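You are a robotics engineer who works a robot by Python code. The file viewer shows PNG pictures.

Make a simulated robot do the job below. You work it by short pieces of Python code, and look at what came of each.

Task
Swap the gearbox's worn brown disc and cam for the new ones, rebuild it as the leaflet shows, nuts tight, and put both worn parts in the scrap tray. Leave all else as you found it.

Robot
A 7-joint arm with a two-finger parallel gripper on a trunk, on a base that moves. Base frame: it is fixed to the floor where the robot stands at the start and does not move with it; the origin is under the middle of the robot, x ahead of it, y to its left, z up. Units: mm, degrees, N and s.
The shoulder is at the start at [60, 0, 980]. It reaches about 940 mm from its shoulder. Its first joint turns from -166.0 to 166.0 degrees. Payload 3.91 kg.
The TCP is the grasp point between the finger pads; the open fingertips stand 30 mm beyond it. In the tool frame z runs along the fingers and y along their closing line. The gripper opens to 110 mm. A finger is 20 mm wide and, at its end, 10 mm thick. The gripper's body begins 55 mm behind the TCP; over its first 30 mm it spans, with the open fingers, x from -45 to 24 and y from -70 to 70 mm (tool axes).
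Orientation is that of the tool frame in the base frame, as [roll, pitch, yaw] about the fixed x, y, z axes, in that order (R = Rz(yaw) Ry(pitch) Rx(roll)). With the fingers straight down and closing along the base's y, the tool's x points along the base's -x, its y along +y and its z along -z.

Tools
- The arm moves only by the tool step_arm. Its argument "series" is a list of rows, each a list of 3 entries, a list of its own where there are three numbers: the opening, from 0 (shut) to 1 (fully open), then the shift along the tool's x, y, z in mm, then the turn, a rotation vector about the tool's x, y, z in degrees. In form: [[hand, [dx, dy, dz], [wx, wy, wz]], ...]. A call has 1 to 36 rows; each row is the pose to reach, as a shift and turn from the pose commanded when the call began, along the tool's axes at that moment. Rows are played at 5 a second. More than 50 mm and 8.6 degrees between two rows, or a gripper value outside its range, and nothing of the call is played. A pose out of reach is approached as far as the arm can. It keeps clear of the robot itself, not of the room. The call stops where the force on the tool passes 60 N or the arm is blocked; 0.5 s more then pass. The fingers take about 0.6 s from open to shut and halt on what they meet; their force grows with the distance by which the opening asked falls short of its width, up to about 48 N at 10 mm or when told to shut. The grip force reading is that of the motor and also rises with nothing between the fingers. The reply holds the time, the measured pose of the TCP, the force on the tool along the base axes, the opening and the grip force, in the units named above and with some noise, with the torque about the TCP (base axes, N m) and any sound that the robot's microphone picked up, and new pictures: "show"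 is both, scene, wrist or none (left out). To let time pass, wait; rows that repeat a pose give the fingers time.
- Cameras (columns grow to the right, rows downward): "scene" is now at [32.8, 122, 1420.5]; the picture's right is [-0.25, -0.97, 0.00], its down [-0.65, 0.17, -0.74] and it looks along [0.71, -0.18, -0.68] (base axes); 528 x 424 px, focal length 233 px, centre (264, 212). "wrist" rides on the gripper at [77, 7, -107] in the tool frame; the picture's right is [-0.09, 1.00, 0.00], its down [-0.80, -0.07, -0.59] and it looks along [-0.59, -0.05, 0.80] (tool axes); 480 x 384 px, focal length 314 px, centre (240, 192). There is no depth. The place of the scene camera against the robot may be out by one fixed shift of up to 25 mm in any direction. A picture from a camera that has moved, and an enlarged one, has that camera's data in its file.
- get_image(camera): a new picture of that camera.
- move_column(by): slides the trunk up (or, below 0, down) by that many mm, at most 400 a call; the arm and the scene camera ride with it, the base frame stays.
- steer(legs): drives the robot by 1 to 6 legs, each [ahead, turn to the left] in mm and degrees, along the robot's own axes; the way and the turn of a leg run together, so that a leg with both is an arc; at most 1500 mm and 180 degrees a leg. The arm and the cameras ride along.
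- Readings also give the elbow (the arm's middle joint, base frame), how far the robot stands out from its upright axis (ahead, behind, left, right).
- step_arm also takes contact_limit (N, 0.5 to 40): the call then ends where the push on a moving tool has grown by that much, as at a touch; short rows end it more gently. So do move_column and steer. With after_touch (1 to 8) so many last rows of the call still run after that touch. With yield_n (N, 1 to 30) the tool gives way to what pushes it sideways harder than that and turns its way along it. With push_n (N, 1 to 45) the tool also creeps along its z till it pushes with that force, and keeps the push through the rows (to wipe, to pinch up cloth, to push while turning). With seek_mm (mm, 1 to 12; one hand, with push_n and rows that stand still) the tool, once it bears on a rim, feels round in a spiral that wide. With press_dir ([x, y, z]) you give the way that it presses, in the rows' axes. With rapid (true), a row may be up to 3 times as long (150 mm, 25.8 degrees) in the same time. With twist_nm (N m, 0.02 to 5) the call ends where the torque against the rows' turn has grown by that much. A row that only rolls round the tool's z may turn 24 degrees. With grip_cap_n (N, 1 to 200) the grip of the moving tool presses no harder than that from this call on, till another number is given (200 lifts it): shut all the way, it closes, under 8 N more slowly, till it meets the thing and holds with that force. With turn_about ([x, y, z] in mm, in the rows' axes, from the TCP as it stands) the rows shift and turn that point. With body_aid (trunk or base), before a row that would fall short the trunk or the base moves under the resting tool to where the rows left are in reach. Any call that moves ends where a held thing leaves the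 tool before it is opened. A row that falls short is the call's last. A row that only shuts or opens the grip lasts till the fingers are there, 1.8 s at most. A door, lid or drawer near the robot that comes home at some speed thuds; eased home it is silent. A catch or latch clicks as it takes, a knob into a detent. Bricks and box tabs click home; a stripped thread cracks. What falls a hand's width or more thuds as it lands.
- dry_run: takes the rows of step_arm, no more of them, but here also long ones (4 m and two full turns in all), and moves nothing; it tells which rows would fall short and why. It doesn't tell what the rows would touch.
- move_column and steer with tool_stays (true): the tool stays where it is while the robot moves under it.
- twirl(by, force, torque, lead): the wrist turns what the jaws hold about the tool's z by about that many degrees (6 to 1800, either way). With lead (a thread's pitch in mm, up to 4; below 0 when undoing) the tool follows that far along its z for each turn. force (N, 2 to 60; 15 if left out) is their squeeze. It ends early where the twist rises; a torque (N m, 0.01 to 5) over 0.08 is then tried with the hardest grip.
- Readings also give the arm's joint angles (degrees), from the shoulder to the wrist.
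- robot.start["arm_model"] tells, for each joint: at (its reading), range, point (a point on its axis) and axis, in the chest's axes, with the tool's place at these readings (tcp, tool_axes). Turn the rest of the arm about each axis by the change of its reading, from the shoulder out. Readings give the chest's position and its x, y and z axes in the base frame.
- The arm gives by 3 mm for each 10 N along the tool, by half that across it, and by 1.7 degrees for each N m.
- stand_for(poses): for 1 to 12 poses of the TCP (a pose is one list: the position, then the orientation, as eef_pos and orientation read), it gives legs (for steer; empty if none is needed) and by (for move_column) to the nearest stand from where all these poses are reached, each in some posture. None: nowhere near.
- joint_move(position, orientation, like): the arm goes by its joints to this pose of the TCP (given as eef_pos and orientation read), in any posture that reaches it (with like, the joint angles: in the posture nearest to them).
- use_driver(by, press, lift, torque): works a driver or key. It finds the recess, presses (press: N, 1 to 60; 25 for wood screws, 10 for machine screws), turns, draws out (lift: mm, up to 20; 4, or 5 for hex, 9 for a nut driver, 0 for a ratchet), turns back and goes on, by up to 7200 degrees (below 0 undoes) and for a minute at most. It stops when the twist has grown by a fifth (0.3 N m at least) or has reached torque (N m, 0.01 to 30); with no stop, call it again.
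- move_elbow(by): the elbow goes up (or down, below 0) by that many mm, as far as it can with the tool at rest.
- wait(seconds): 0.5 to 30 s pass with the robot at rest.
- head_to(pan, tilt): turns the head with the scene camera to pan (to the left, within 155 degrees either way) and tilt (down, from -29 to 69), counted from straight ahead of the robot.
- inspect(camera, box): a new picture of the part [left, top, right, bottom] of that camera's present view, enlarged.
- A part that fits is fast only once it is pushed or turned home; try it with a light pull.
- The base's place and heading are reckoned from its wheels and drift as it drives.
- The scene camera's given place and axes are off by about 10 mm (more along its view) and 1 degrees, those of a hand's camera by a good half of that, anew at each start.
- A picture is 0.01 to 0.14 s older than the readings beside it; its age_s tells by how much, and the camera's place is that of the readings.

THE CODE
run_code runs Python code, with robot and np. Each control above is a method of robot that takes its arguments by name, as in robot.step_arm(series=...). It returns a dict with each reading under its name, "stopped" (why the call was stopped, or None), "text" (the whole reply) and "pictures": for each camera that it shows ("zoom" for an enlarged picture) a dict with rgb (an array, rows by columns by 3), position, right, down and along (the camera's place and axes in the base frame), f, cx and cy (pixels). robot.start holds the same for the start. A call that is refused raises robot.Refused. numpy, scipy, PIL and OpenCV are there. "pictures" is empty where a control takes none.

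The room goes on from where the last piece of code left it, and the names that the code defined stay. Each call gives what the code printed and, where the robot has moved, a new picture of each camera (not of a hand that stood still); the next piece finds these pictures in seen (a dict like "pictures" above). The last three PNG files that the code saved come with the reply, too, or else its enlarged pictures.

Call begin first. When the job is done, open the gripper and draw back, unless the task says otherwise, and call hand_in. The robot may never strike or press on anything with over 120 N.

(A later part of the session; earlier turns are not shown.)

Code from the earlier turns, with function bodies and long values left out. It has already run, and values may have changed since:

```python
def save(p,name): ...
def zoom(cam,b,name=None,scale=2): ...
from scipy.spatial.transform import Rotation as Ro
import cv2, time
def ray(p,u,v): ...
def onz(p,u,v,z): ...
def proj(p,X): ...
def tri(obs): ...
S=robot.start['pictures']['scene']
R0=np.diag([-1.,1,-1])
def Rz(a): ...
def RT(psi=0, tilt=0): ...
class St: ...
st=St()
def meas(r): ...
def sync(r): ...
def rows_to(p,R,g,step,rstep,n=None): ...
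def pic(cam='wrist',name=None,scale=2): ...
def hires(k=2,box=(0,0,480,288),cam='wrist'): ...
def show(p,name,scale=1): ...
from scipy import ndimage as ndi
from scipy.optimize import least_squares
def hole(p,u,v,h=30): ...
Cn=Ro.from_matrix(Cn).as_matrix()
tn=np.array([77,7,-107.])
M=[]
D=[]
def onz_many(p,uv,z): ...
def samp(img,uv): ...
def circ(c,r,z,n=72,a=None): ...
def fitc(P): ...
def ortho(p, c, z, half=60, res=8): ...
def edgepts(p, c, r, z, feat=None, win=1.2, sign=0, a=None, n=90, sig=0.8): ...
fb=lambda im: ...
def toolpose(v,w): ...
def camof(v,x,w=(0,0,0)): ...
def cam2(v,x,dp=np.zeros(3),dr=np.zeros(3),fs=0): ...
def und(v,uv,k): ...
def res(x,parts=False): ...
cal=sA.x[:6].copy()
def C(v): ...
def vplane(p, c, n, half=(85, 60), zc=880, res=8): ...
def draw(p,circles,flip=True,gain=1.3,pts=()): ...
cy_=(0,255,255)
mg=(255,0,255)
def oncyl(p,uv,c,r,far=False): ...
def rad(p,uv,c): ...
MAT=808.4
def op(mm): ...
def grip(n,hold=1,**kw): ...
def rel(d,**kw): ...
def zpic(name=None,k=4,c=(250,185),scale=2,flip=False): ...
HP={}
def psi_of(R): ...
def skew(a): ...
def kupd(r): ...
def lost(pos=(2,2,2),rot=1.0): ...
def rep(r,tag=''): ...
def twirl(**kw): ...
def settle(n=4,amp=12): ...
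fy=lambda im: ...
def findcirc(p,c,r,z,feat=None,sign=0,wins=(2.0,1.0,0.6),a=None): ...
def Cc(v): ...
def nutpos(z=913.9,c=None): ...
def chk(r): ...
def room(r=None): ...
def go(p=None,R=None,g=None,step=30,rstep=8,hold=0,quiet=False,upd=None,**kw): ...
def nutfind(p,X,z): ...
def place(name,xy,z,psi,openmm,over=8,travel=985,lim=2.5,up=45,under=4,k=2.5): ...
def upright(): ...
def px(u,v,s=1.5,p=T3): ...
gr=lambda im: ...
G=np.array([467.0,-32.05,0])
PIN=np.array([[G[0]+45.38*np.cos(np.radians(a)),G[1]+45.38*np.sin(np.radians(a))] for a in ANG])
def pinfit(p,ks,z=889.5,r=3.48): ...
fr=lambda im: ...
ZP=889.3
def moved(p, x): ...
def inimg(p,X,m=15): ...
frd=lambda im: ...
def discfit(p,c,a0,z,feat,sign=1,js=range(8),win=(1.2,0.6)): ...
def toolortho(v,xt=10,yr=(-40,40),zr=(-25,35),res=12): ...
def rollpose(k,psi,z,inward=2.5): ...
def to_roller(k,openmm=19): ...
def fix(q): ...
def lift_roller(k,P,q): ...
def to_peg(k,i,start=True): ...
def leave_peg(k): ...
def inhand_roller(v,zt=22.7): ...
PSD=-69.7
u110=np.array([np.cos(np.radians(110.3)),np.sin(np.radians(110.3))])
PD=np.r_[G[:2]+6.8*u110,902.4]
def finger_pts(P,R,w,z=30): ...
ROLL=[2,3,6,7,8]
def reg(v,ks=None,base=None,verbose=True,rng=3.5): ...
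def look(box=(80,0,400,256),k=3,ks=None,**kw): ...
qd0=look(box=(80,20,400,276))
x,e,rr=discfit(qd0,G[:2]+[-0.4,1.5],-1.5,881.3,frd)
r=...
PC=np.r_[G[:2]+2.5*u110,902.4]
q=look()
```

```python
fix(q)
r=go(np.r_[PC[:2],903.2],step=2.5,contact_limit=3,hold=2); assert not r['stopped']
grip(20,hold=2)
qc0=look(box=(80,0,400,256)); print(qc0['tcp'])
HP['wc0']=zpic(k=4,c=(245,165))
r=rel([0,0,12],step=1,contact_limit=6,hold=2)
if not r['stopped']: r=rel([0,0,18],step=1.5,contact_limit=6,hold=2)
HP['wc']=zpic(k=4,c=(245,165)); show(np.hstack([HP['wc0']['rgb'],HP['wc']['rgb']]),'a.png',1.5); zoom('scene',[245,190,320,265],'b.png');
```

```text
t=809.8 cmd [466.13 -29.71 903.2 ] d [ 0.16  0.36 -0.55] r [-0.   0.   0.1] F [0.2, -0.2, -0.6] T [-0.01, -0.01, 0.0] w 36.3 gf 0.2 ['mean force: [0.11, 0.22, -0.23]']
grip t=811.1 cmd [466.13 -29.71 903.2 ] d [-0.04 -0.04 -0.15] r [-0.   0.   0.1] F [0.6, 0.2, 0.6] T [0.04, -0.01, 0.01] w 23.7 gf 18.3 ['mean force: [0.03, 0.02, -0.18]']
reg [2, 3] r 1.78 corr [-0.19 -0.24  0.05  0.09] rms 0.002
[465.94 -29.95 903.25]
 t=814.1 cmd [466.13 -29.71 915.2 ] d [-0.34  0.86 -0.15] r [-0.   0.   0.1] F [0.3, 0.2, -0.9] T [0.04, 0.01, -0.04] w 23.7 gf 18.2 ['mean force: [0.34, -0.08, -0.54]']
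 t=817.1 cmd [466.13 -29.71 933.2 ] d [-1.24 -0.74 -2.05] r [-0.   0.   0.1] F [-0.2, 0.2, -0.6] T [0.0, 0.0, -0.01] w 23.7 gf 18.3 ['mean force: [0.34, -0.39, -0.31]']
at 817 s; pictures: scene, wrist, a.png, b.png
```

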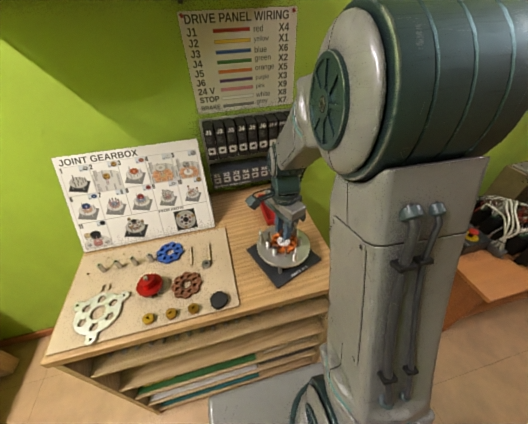

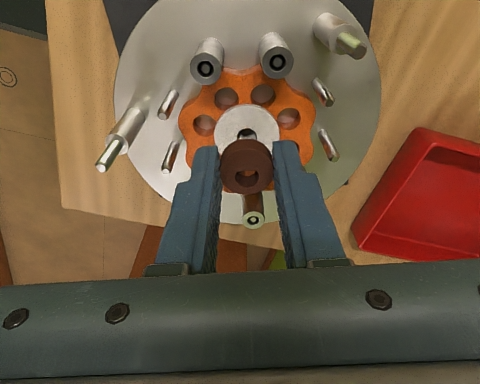

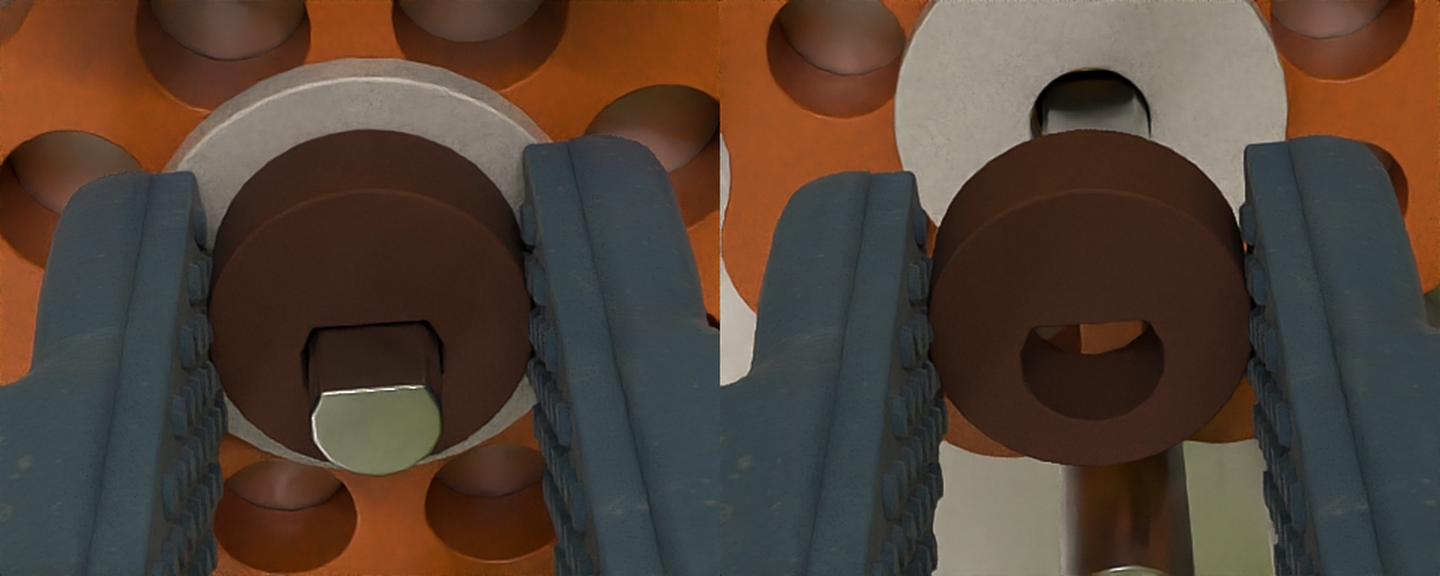

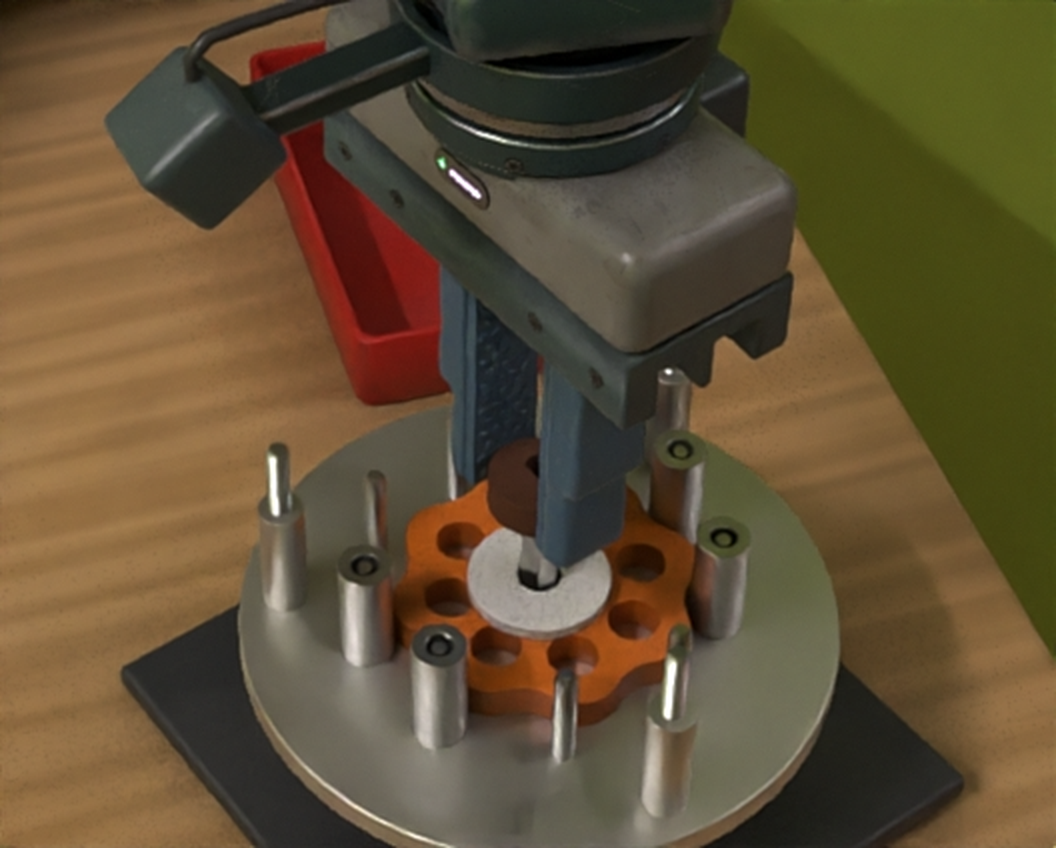

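```python
qc1=look(); print(qc1['tcp'])
place('wc',(425,180),MAT+31,0,38,travel=975,k=4,up=40)
NC=np.array([491.6,198.6])
p=C(M[0]); show(ortho(p,NC,818.4,20,20),'a.png')
go([480,198,880],RT(0),g=1,quiet=True,hold=1)
go([505,198,880],RT(0,30),quiet=True,hold=2); K1=zpic(k=4,c=(245,150))
show(ortho(C(K1),NC,818.4,20,20),'b.png')
```

```text
reg [2, 3, 7] r 1.79 corr [-0.98 -0.28 -0.62  0.14] rms 0.017
[465.15 -29.99 932.58]
 t=824.6 cmd [424.98 180.03 838.45] d [ 0.61  0.42 -0.  ] r [ 0.    0.09 -0.  ] F [-0.1, 0.2, 1.2] T [-0.01, 0.0, -0.01] w 23.7 gf 18.1 ['stopped in row 8: TOUCH']
at 829 s; pictures: scene, wrist, a.png, b.png
```

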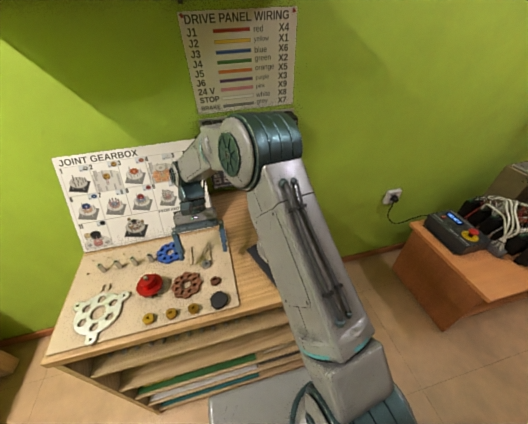

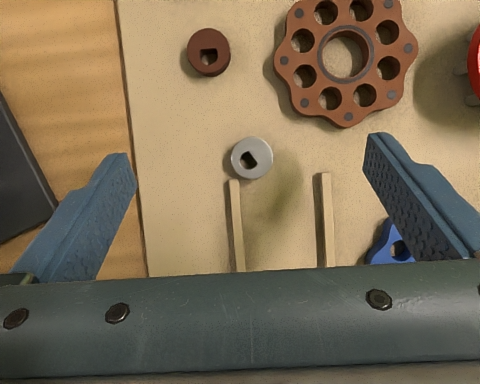

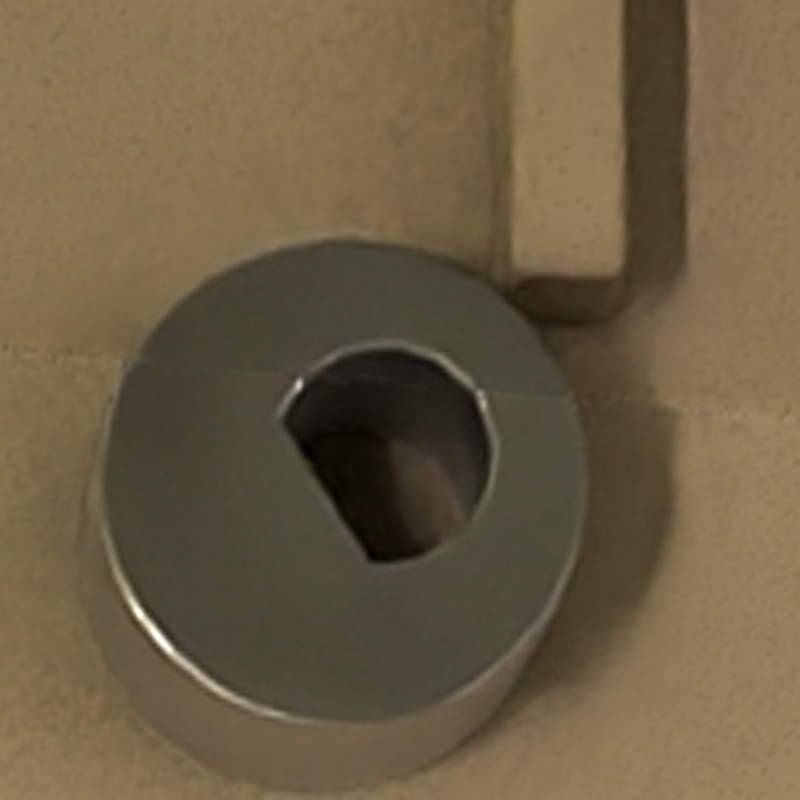

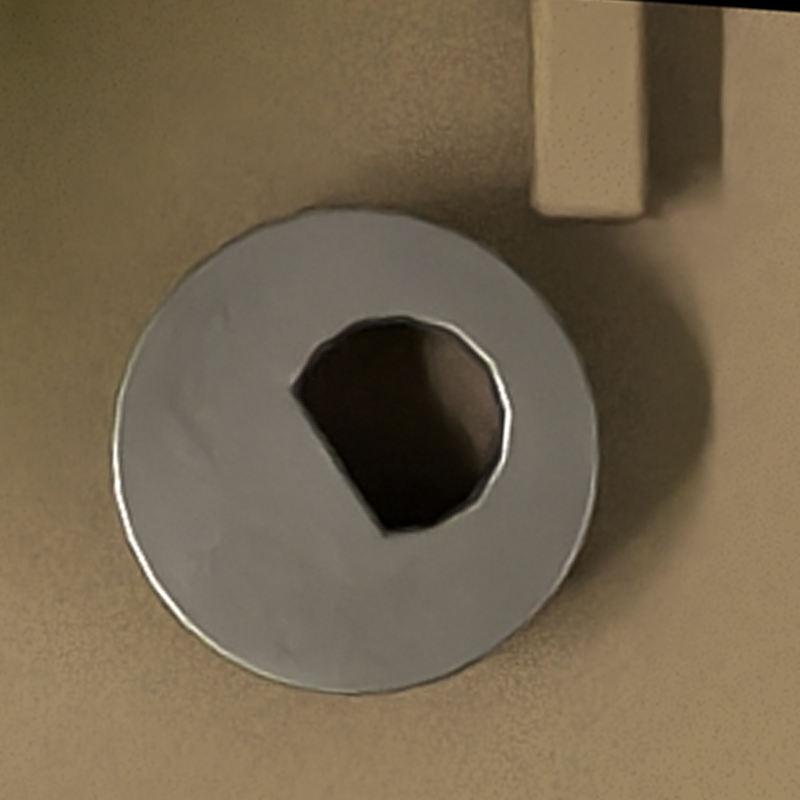

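```python
NC=np.array([489.05,200.75])
go([NC[0],NC[1],890],RT(-57.5),g=op(34),quiet=True,hold=1)
go([NC[0],NC[1],865],quiet=True,hold=1)
r=go([NC[0],NC[1],840],step=3,contact_limit=3,hold=2)
K2=zpic(k=4,c=(245,165))
def toolplane(v,zt,half=16,res=20,c=(0,0)):
    # picture up = tool +x, right = tool +y
    p=Cc(v); g=(np.arange(int(2*half*res))+.5)/res-half
    Xt=np.stack([c[0]-g[:,None]+0*g[None],c[1]+g[None]+0*g[:,None],np.full((len(g),len(g)),zt)],-1)
    uv=proj(p,Xt@v['cR'].T+v['cmd']).astype(np.float32)-.5
    return cv2.remap(p['rgb'],uv[...,0],uv[...,1],cv2.INTER_CUBIC)
def toolcam(v):
    # the camera in a frame with x=-tool x, y=tool y, z=-tool z (as with psi=0), TCP at the origin
    w=dict(v); Cc_=R0@Cn@Ro.from_rotvec(cal[3:6],degrees=True).as_matrix()
    w['position']=R0@(tn+cal[:3]); w['right'],w['down'],w['along']=Cc_.T; return w
def gain(im,g): return np.clip(im.astype(float)*g,0,255).astype('uint8')
show(np.hstack([gain(toolplane(HP['wc'],21.5),2.5),toolplane(K2,21.5)]),'a.png')
```

```text
t=834.7 cmd [489.05 200.75 840.  ] d [-0.36  0.5  -0.45] r [ 0.22  0.02 -0.1 ] F [-0.5, 0.2, 0.1] T [-0.02, -0.02, -0.03] w 34.3 gf 0.0 ['mean force: [0.2, 0.18, -0.35]']
at 835 s; pictures: scene, wrist, a.png
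```

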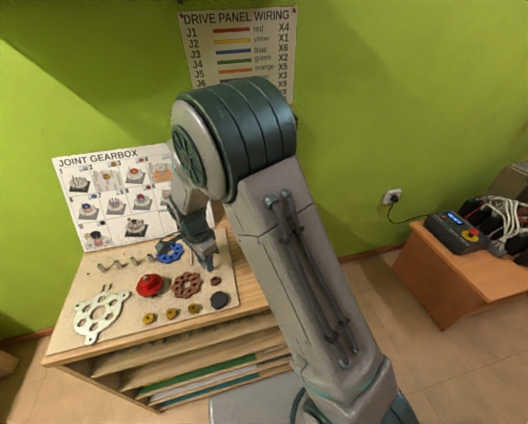

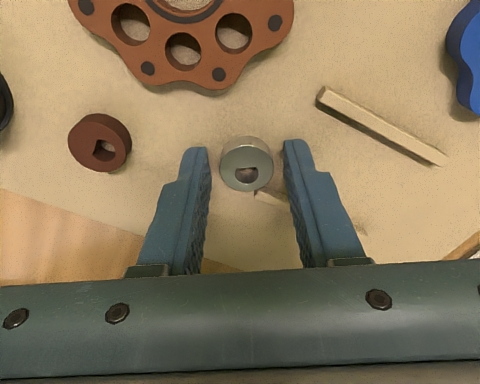

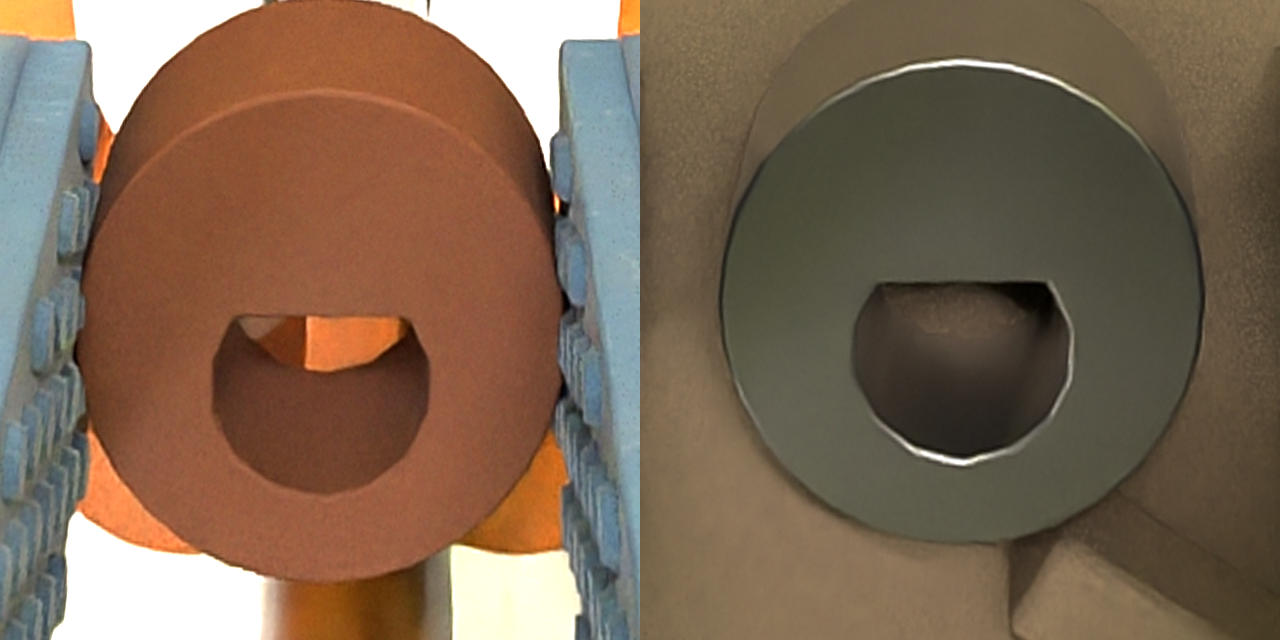

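```python
rel(st.R@np.array([0.9,0,0.7]),hold=1,quiet=True)
grip(25,hold=2)
r=rel([0,0,25],step=4,hold=2)
HP['nc']=zpic(k=4,c=(245,165))
def camfit(v,zt=21.0):
    p=toolcam(v)
    f,e=findcirc(p,(0,0),12.1,-zt,None,0,(1.5,0.8,0.4),a=np.r_[np.arange(-60,61,2),np.arange(120,241,2)])
    h,e2=findcirc(p,f[:2]+[2.5,0],5.4,-zt,None,0,(1.0,0.6,0.4),a=np.arange(-105,106,3))
    return f,e,h,e2
for n in ('wc','nc'): print(n,camfit(HP[n]))
show(np.hstack([gain(toolplane(HP['wc'],21),2.5),toolplane(HP['nc'],21)]),'a.png')
```

```text
grip t=836.4 cmd [488.57 201.51 839.3 ] d [-0.47  0.44 -0.55] r [ 0.17  0.11 -0.1 ] F [-0.3, -0.4, -0.1] T [-0.03, 0.02, -0.04] w 23.7 gf 23.1 ['mean force: [-0.02, 0.09, 0.25]']
 t=838.6 cmd [488.57 201.51 864.3 ] d [-1.17  0.34  1.05] r [ 0.17  0.11 -0.1 ] F [-0.8, -0.4, -0.5] T [-0.02, 0.0, -0.01] w 23.7 gf 22.6 ['mean force: [-0.16, 0.21, -0.17]']
wc (array([ 0.5 ,  0.09, 12.27]), 0.04142877507809395, array([2.9 , 0.06, 5.45]), 0.0385323249696885)
nc (array([-0.03,  0.17, 12.06]), 0.04106604462966601, array([2.14, 0.05, 5.51]), 0.04031529321048222)
at 839 s; pictures: scene, wrist, a.png
```

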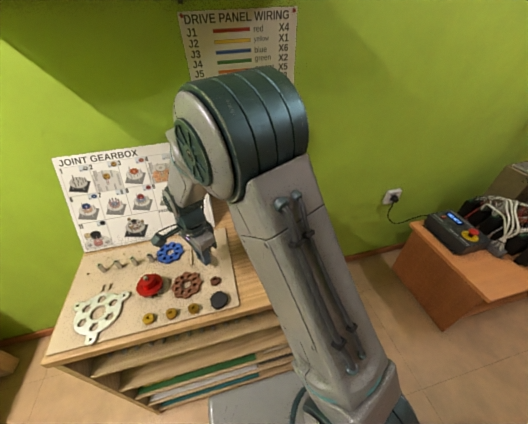

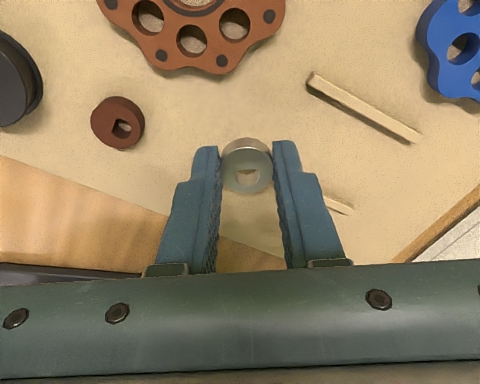

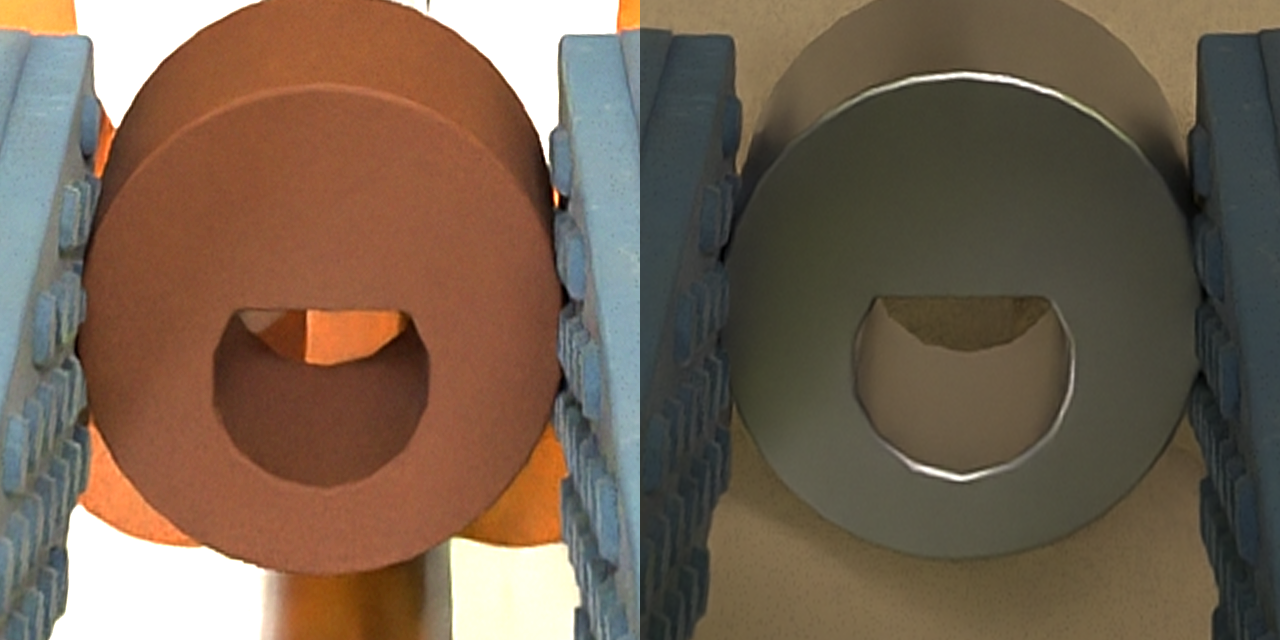

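```python
def reg(v,ks=None,base=None,verbose=True,rng=3.5,extra=True):
    ks=ROLL if ks is None else ks
    p=C(v) if base is None else base
    L=np.log(ndi.gaussian_filter(p['rgb'].astype(float).mean(2),0.7)+8)
    g=np.arange(-rng,rng+.01,0.2); dx,dy=np.meshgrid(g,g,indexing='ij'); sh=np.stack([dx,dy,0*dx],-1)[:,:,None]
    maps={}
    for k in ks:
        if not inimg(p,np.r_[PIN[k],ZP],20): continue
        m=lambda r: samp(L,proj(p,circ(PIN[k],r,ZP,16)+sh))
        a,b,c=np.median(m(1.0),-1),np.percentile(m(2.6),60,axis=-1),np.percentile(m(4.8),30,axis=-1)
        maps[k]=np.clip(np.minimum(a-b,c-b),0,1.2)
    tot=ndi.gaussian_filter(sum(maps.values()),1.5); i,j=np.unravel_index(tot.argmax(),tot.shape)
    x=np.array([-g[i],-g[j],0,0])
    for it in range(5):
        q=moved(p,x); ob=[]
        for k in maps:
            if maps[k][max(i-3,0):i+4,max(j-3,0):j+4].max()<0.3: continue
            try: f,e=findcirc(q,PIN[k],1.8,ZP,gr,-1,(0.9,0.5,0.4))
            except Exception: continue
            if e<0.07 and abs(f[2]-1.8)<0.2 and np.linalg.norm(f[:2]-PIN[k])<1.2: ob.append((k,proj(q,np.r_[f[:2],ZP]),f[2]))
        if it>=2 and extra:
            for k in range(9):
                if k in ks or not inimg(q,np.r_[PIN[k],ZP],20): continue
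                try: f,e=findcirc(q,PIN[k],1.75,ZP,None,0,(0.55,0.4,0.3))
                except Exception: continue
                if e<0.04 and abs(f[2]-1.78)<0.15 and np.linalg.norm(f[:2]-PIN[k])<0.7: ob.append((k,proj(q,np.r_[f[:2],ZP]),f[2]))
        def rs(x):
            q=moved(p,x); return np.r_[np.concatenate([onz(q,*uv,ZP)[:2]-PIN[k] for k,uv,_ in ob])/0.04,x/np.array([3,3,1.0,0.3])]
        s=least_squares(rs,x,loss='soft_l1'); x=s.x
    if verbose: print('reg',[o[0] for o in ob],'r',np.mean([o[2] for o in ob]).round(2),'corr',x,'rms',(np.sqrt((s.fun[:-4]**2).mean())*0.04).round(3))
    q=moved(p,x); q['corr']=x; q['n']=len(ob); return q
for n,qq in (('seated old cam',qc0),('old cam hover',qc1),('disc',qd0)):
    v=qq['raw']; q=reg(v,base=Cc(v)); t=Rz(q['corr'][3])@(v['cmd']-G)+G+q['corr'][:3]; print(n,t)
go([NC[0],NC[1],975],quiet=True,hold=1)
PC=np.array([466.1,-30.0,903.2])
go([PC[0],PC[1]+20,975],RT(PSD),quiet=True,hold=1)
go([PC[0],PC[1],950],quiet=True,hold=1)
r=go([PC[0],PC[1],928],quiet=True,hold=2,step=5,contact_limit=3); assert not r['stopped']
q=look(); print(q['tcp'])
show(draw(q,[(c,1.8,ZP,mg) for c in PIN]+[(G,4.55,891.5,cy_)],flip=False),'a.png',1.3)
```

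```text
reg [2, 3, 0, 1, 4, 5] r 1.77 corr [-0.15 -0.2   0.06  0.13] rms 0.021
seated old cam [465.98 -29.91 903.26]
reg [2, 3, 7, 1, 4, 5] r 1.77 corr [-0.97 -0.28 -0.61  0.12] rms 0.018
old cam hover [465.15 -29.98 932.59]
reg [2, 3, 6, 7, 8, 1, 4] r 1.79 corr [ 0.01 -0.25  0.49  0.05] rms 0.069
disc [464.64 -25.93 902.89]
reg [2, 3, 7, 1, 4, 5] r 1.77 corr [ 0.44 -0.27  0.54  0.12] rms 0.023
[466.53 -30.28 928.54]
at 845 s; pictures: scene, wrist, a.png
```

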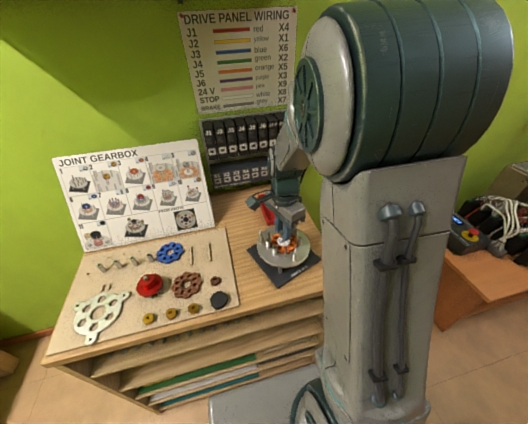

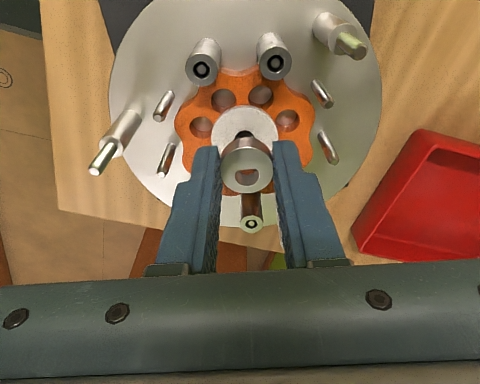

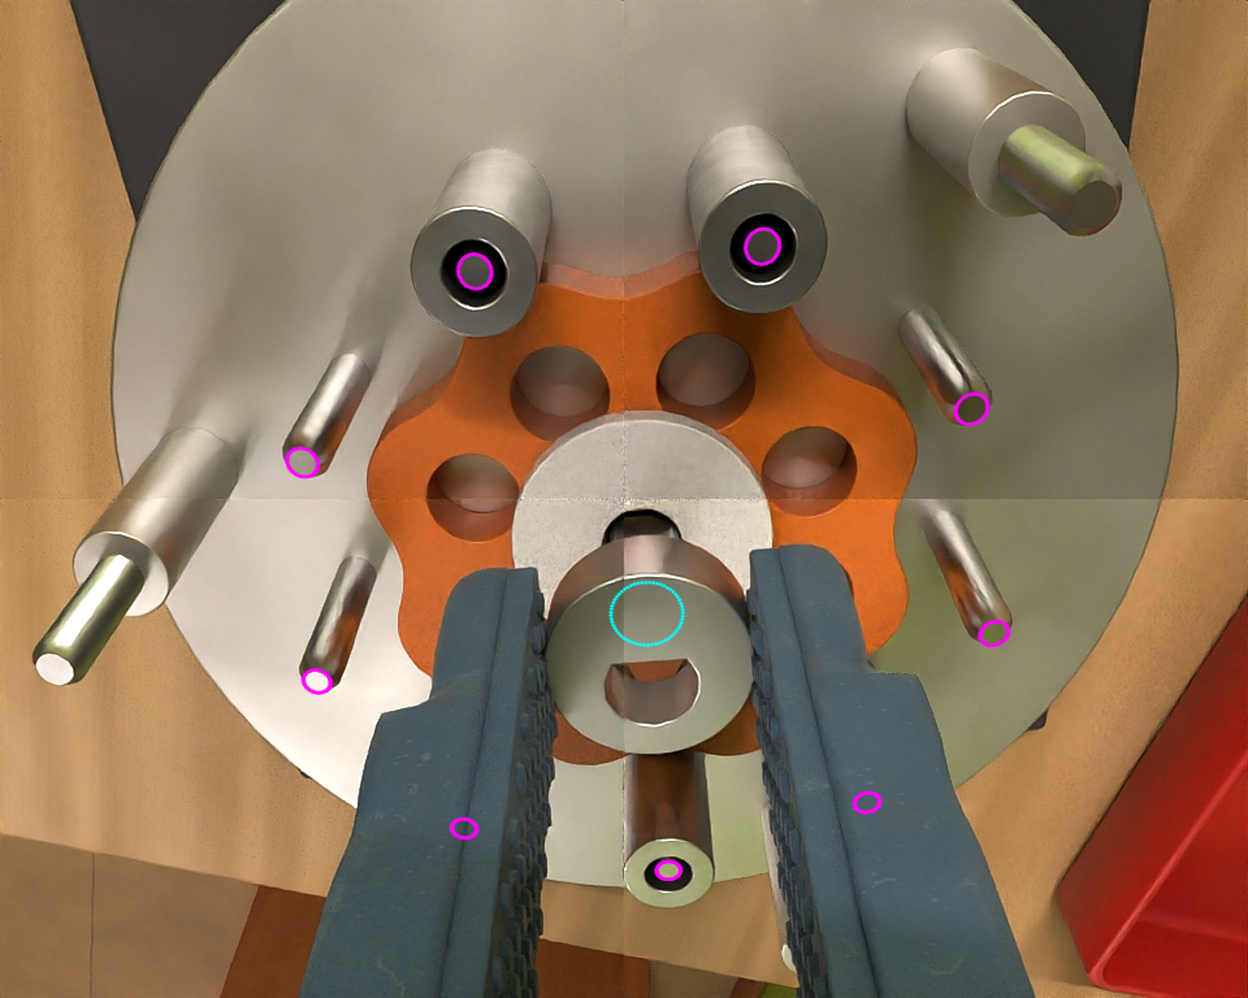

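```python
def servo(P,z,tol=0.15,n=3,step=3,**kw):
    for i in range(n):
        q=look(**kw); e=np.asarray(P[:2])-q['tcp'][:2]; print('  tcp',q['tcp'],'err',e)
        if np.linalg.norm(e)<tol and abs(q['tcp'][2]-z)<1: break
        st.p=np.r_[q['tcp'][:2],st.p[2]+0.7*(q['tcp'][2]-st.p[2])]
        r=go([P[0],P[1],z],step=step,hold=2,quiet=True,contact_limit=3)
        if r['stopped']: raise RuntimeError('touch in servo')
    return q
q=servo(PC,924.5)
r=rel([0,0,-9],step=0.75,contact_limit=3,hold=1)
zpic('a.png',k=4,c=(245,165));
```

```text
reg [2, 3, 7, 1, 4, 5] r 1.77 corr [ 0.44 -0.27  0.54  0.12] rms 0.024
  tcp [466.53 -30.28 928.54] err [-0.43  0.28]
reg [2, 3, 7, 1, 4] r 1.77 corr [-0.2  -0.01 -0.13  0.13] rms 0.024
  tcp [465.9  -30.01 924.37] err [0.2  0.01]
reg [2, 3, 7, 0, 1, 4] r 1.78 corr [-0.15 -0.01  0.08  0.13] rms 0.024
  tcp [465.94 -30.01 924.58] err [0.16 0.01]
 t=849.9 cmd [466.1 -30.  915.5] d [ 1.09  0.25 -0.55] r [-0.  0. -0.] F [-0.2, 0.5, 0.1] T [-0.02, 0.01, -0.03] w 23.7 gf 22.7 []
at 850 s; pictures: scene, wrist, a.png
```

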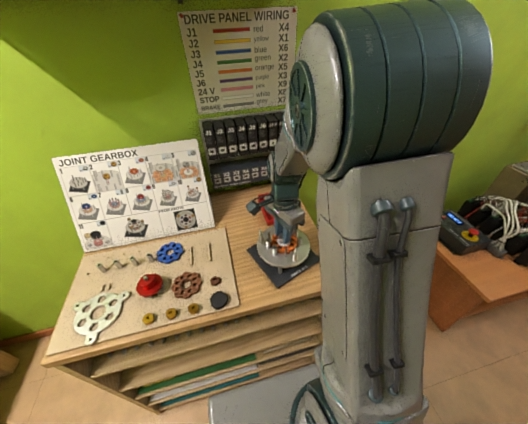

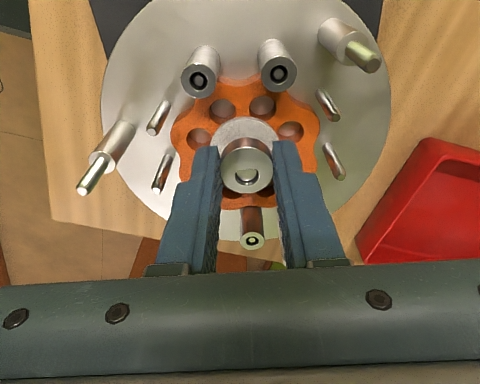

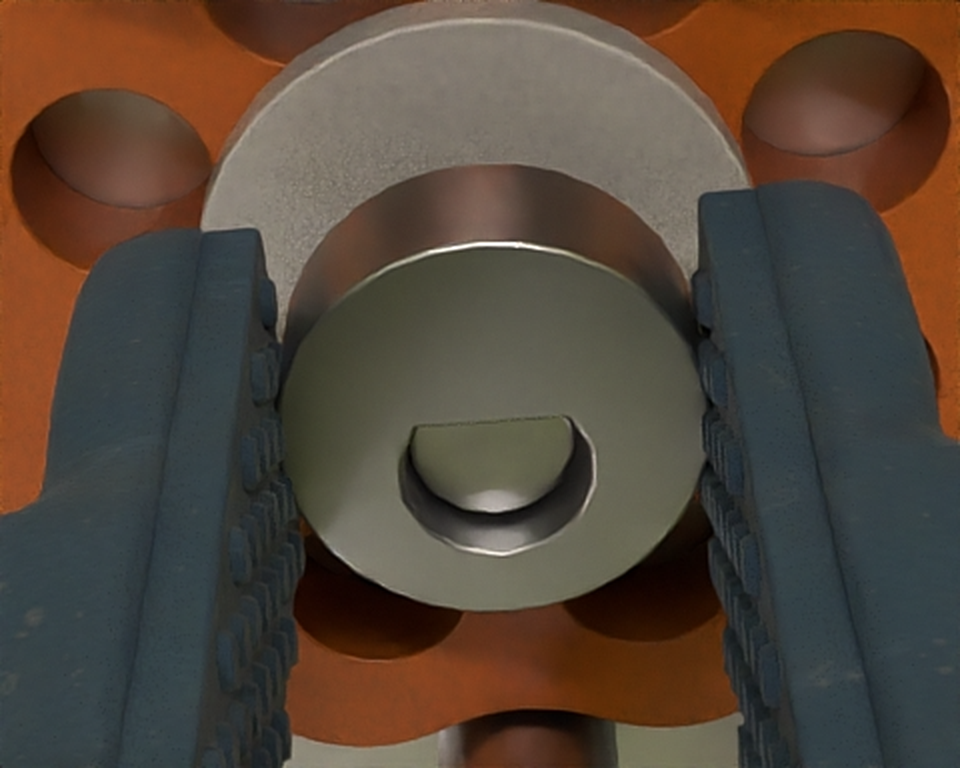

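```python
r=rel([0,0,-16],step=1.0,contact_limit=4,hold=1)
q=look(); print(q['tcp'])
HP['nc_seated']=zpic(k=4,c=(245,165))
show(np.hstack([HP['wc0']['rgb'],HP['nc_seated']['rgb']]),'a.png',1.5)
```

```text
t=853.5 cmd [466.1  -30.   903.25] d [0.89 0.75 0.  ] r [-0.  0. -0.] F [0.5, -0.8, 0.3] T [0.03, 0.02, -0.01] w 23.7 gf 23.1 ['stopped in row 15: TOUCH']
reg [2, 3, 1, 4, 5] r 1.77 corr [0.39 0.44 0.44 0.14] rms 0.011
[466.48 -29.56 903.69]
at 853 s; pictures: scene, wrist, a.png
```

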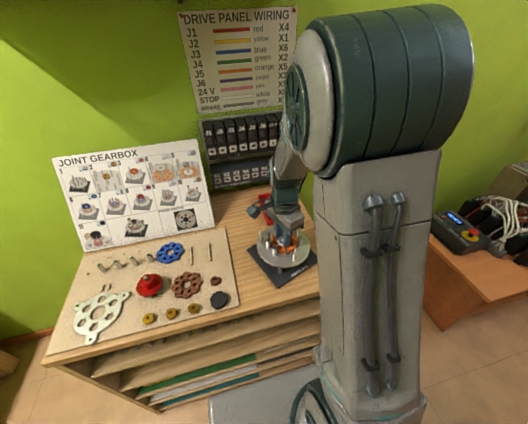

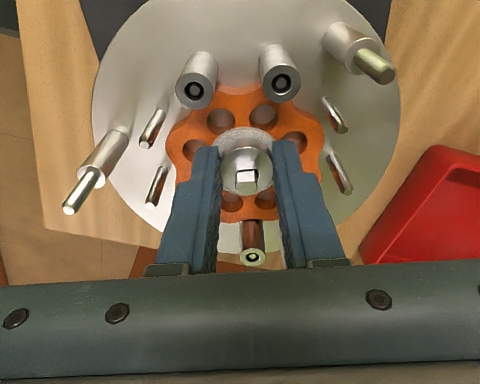

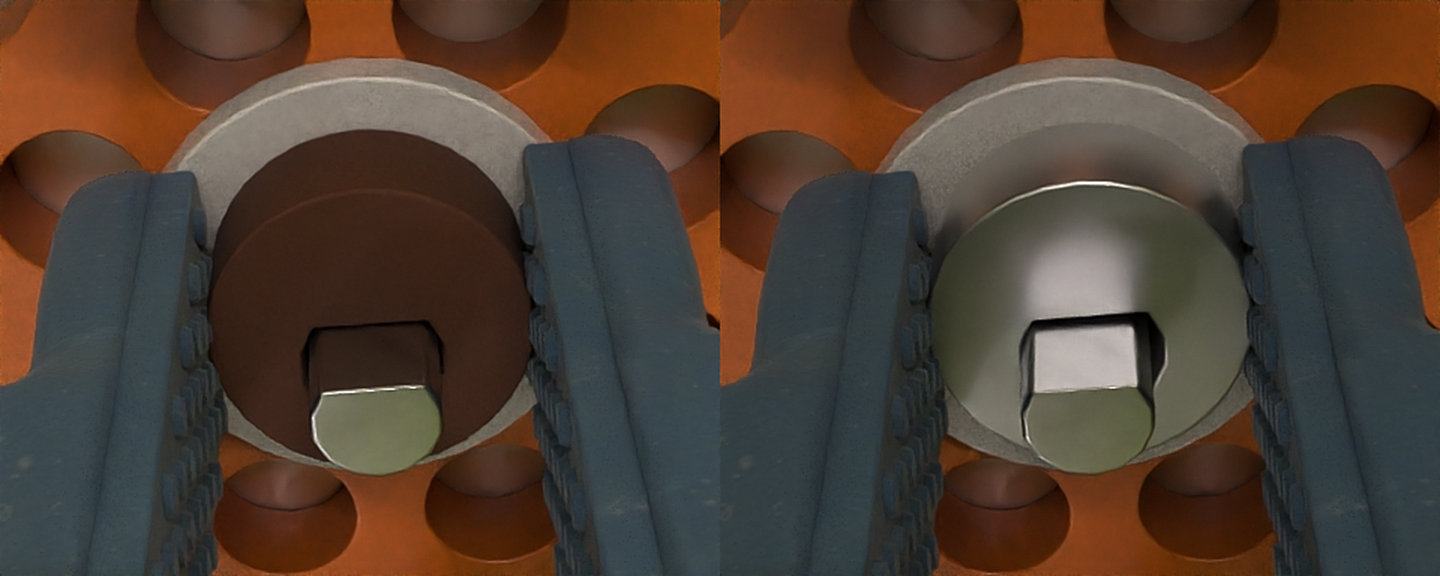

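```python
rel([-0.4,-0.3,0.1],hold=2)
go(g=op(34),hold=1,quiet=True)
rel([0,0,25],step=5,quiet=True,hold=1); rel([0,0,25],quiet=True,hold=1)
go([G[0]+18,G[1],950],RT(0,30),g=1,quiet=True,hold=2)
T7=hires(3,(80,0,400,256)); q7=reg(T7)
show(ortho(q7,G,881,56,9),'a.png')
fo=lambda im: im[...,0]-im[...,2]
for z in (869,870,871):
    x,e,rr=discfit(q7,G[:2]-2.3*u110,-2.2,z,fo); print(z,x[:2]-G[:2],x[2:],e,rr)
f,e=findcirc(q7,G[:2]+2.4*u110,12.1,881.5,None,0,(1.0,0.6,0.4)); print(f[:2]-G[:2],f[2],e)
```

```text
t=854.1 cmd [465.7  -30.3  903.35] d [ 1.29  1.15 -0.1 ] r [-0.  0. -0.] F [0.3, 0.4, 1.2] T [0.0, 0.0, 0.02] w 23.7 gf 23.4 ['mean force: [-0.03, -0.35, 0.3]']
reg [2, 3, 6, 7, 8, 0, 1] r 1.8 corr [-0.08 -0.75 -0.27  0.04] rms 0.017
869 [ 0.84 -2.27] [-2.17 25.09] 0.00905126067936024 6.510908426420498
870 [ 0.84 -2.24] [-2.17 24.97] 0.006012697040425508 6.479395674231039
871 [ 0.85 -2.22] [-2.17 24.84] 0.003418114041014775 6.4492223370265425
[-0.57  2.15] 12.134981184690332 0.09789566375979675
at 860 s; pictures: scene, wrist, a.png
```

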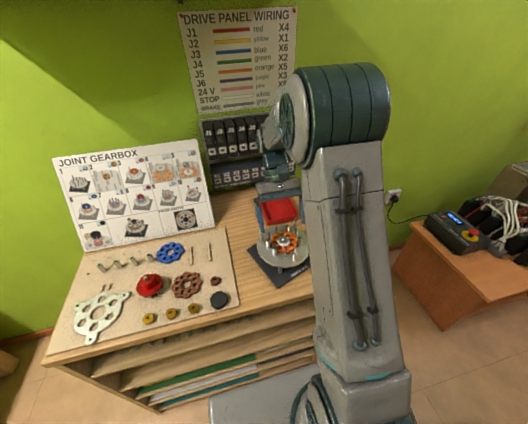

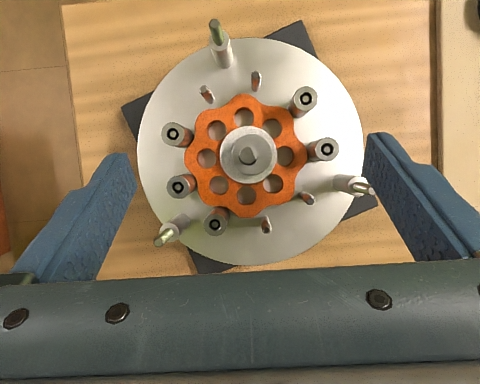

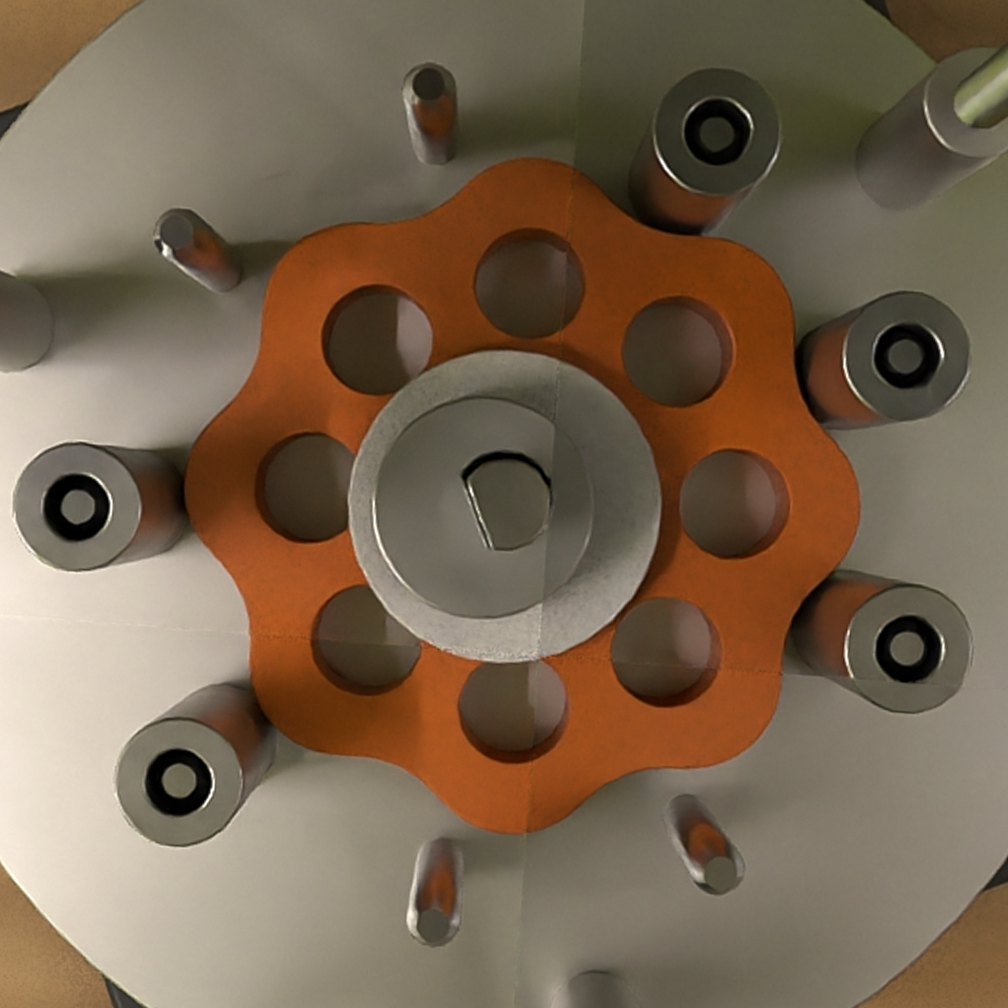

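```python
p=C(D[4]); print('leaflet bottom',onz_many(p,[(110,707),(900,658)],806))
bl=onz(S,84,252,806); br=onz(S,215,226,806); print(bl,br)
for (u,v),b in (((52,156),bl),((197,139),br)):
    o,d=ray(S,u,v); print(o+d*(b[1]-o[1])/d[1])
print(tri([(C(D[4]),262,720),(C(D[0]),632/.75,569/.75)]))
print(tri([(C(D[4]),775,698),(C(D[0]),632/.75,569/.75)]))
```

```text
leaflet bottom [[646.76 162.83 806.  ]
 [646.41 437.11 806.  ]]
[640.67 576.58 806.  ] [653.29 148.05 806.  ]
[ 791.53  576.58 1075.6 ]
[ 637.08  148.05 1149.01]
(array([ 444.59,  303.8 , 1013.44]), [9.476465197907643, 9.47646519790755])
(array([655.29, 394.45, 812.64]), [0.1360994954625857, 0.13609949546239608])
at 860 s; pictures: none, as the robot has not moved
```

```python
go([G[0],G[1],980],RT(0),quiet=True,hold=1)
BD=np.array([564.2,308.1]); psb=-53.7
ux=(RT(psb)@[1,0,0])[:2]; PB=BD+4.6*ux
go([520,200,975],RT(psb),g=op(89),quiet=True,hold=1)
go([PB[0],PB[1],930],quiet=True,hold=1); go([PB[0],PB[1],895],quiet=True,hold=1); go([PB[0],PB[1],862],quiet=True,hold=2,step=10)
v=hires(3,(80,20,400,276))
def blue_tool(v,zt,c0=(4.6,0),a0=22.5,win=(2.0,1.0,0.5)):
    p=toolcam(v)
    f,e=findcirc(p,c0,12.9,-zt,fb,1,(3,1.5,0.7))
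    x,e2,rr=discfit(p,f[:2],a0,-zt,fb,1,win=win)
    return f,x,e2,rr
print(blue_tool(v,862-818.4)); show(v,'a.png')
```

```text
(array([ 4.34, -0.57, 12.81]), array([ 4.34, -0.57, 22.56, 25.07]), np.float64(0.011186957651700524), np.float64(6.5510274744247265))
at 867 s; pictures: scene, wrist, a.png
```

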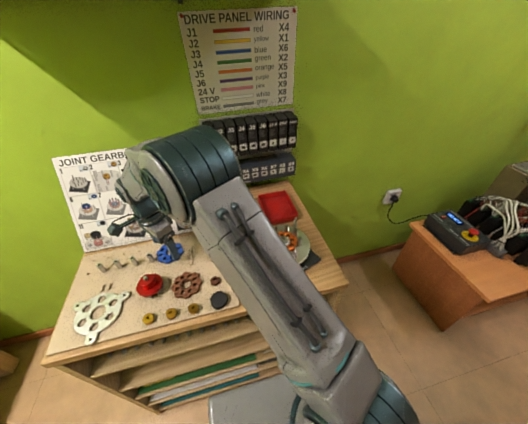

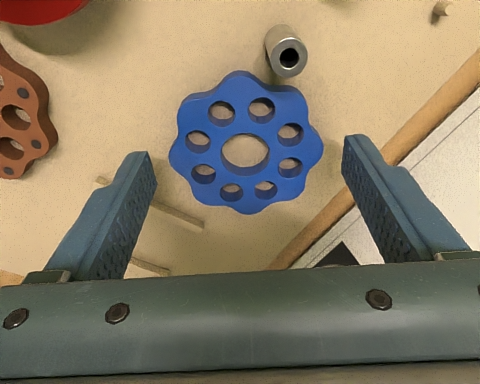

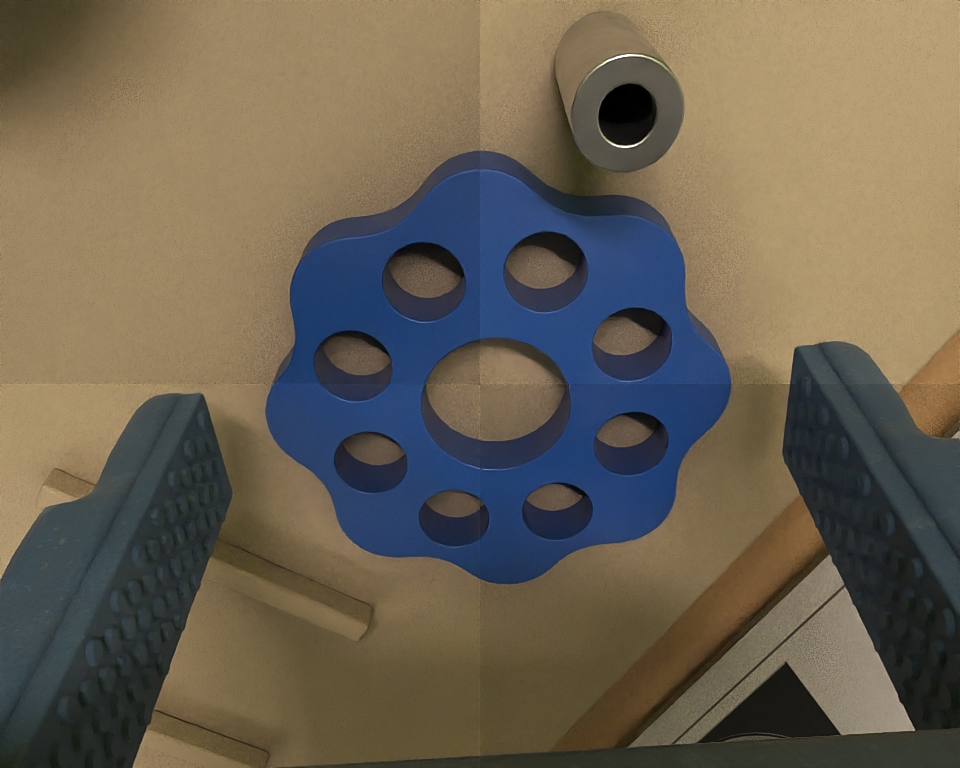

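```python
P=st.p+st.R@np.array([-0.3,-0.65,0])
r=go([P[0],P[1],838.6],step=2.5,contact_limit=3,hold=2)
if r['stopped']: rel([0,0,0.8],hold=1)
v=hires(3,(80,20,400,276)); print(blue_tool(v,21))
grip(30,hold=2)
r=rel([0,0,30],step=4,hold=2)
HP['nd']=hires(3,(80,20,400,276))
for zt in (20.5,21,21.5): print(zt,blue_tool(HP['nd'],zt))
for zt in (20.5,21,21.5): print('old',zt,discfit(toolcam(HP['wd']),(5,0),22.5,-zt,frd,1,win=(2,1,.5)))
show(HP['nd'],'a.png')
```

```text
t=869.3 cmd [561.21 311.18 838.6 ] d [-0.61  0.58  0.35] r [-0.12  0.16 -0.1 ] F [0.8, 0.3, -0.2] T [0.03, -0.05, 0.0] w 89.4 gf 0.2 ['mean force: [0.35, 0.08, -0.04]']
(array([ 3.89,  0.34, 12.83]), array([ 3.9 ,  0.34, 22.53, 25.1 ]), np.float64(0.010751648192881547), np.float64(6.558071089182972))
grip t=870.5 cmd [561.21 311.18 838.6 ] d [-0.51  0.88  0.15] r [-0.12  0.16 -0.1 ] F [0.6, -0.3, 1.0] T [0.01, -0.03, -0.04] w 79.5 gf 27.3 ['mean force: [-0.12, -0.35, 0.11]']
 t=872.6 cmd [561.21 311.18 868.6 ] d [1.29 0.28 0.15] r [-0.12  0.16 -0.1 ] F [-0.1, 0.3, -0.5] T [-0.01, -0.01, 0.01] w 79.5 gf 27.2 ['mean force: [0.23, 0.04, -0.43]']
20.5 (array([ 3.82,  0.09, 12.8 ]), array([ 3.84,  0.1 , 22.61, 25.07]), np.float64(0.02235375048485988), np.float64(6.560472691542698))
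21 (array([ 4.16,  0.08, 12.86]), array([ 4.17,  0.09, 22.61, 25.17]), np.float64(0.022881421770668098), np.float64(6.587649929169897))
21.5 (array([ 4.49,  0.06, 12.91]), array([ 4.51,  0.07, 22.61, 25.28]), np.float64(0.02346553285138331), np.float64(6.614764228627189))
old 20.5 (array([ 4.76,  0.07, 23.16, 25.15]), np.float64(0.018349453998933285), np.float64(6.6297509705828315))
old 21 (array([ 5.1 ,  0.06, 23.16, 25.26]), np.float64(0.018465571704830097), np.float64(6.657432352633098))
old 21.5 (array([ 5.44,  0.04, 23.16, 25.36]), np.float64(0.019534717083383057), np.float64(6.6856221419650215))
at 873 s; pictures: scene, wrist, a.png
```

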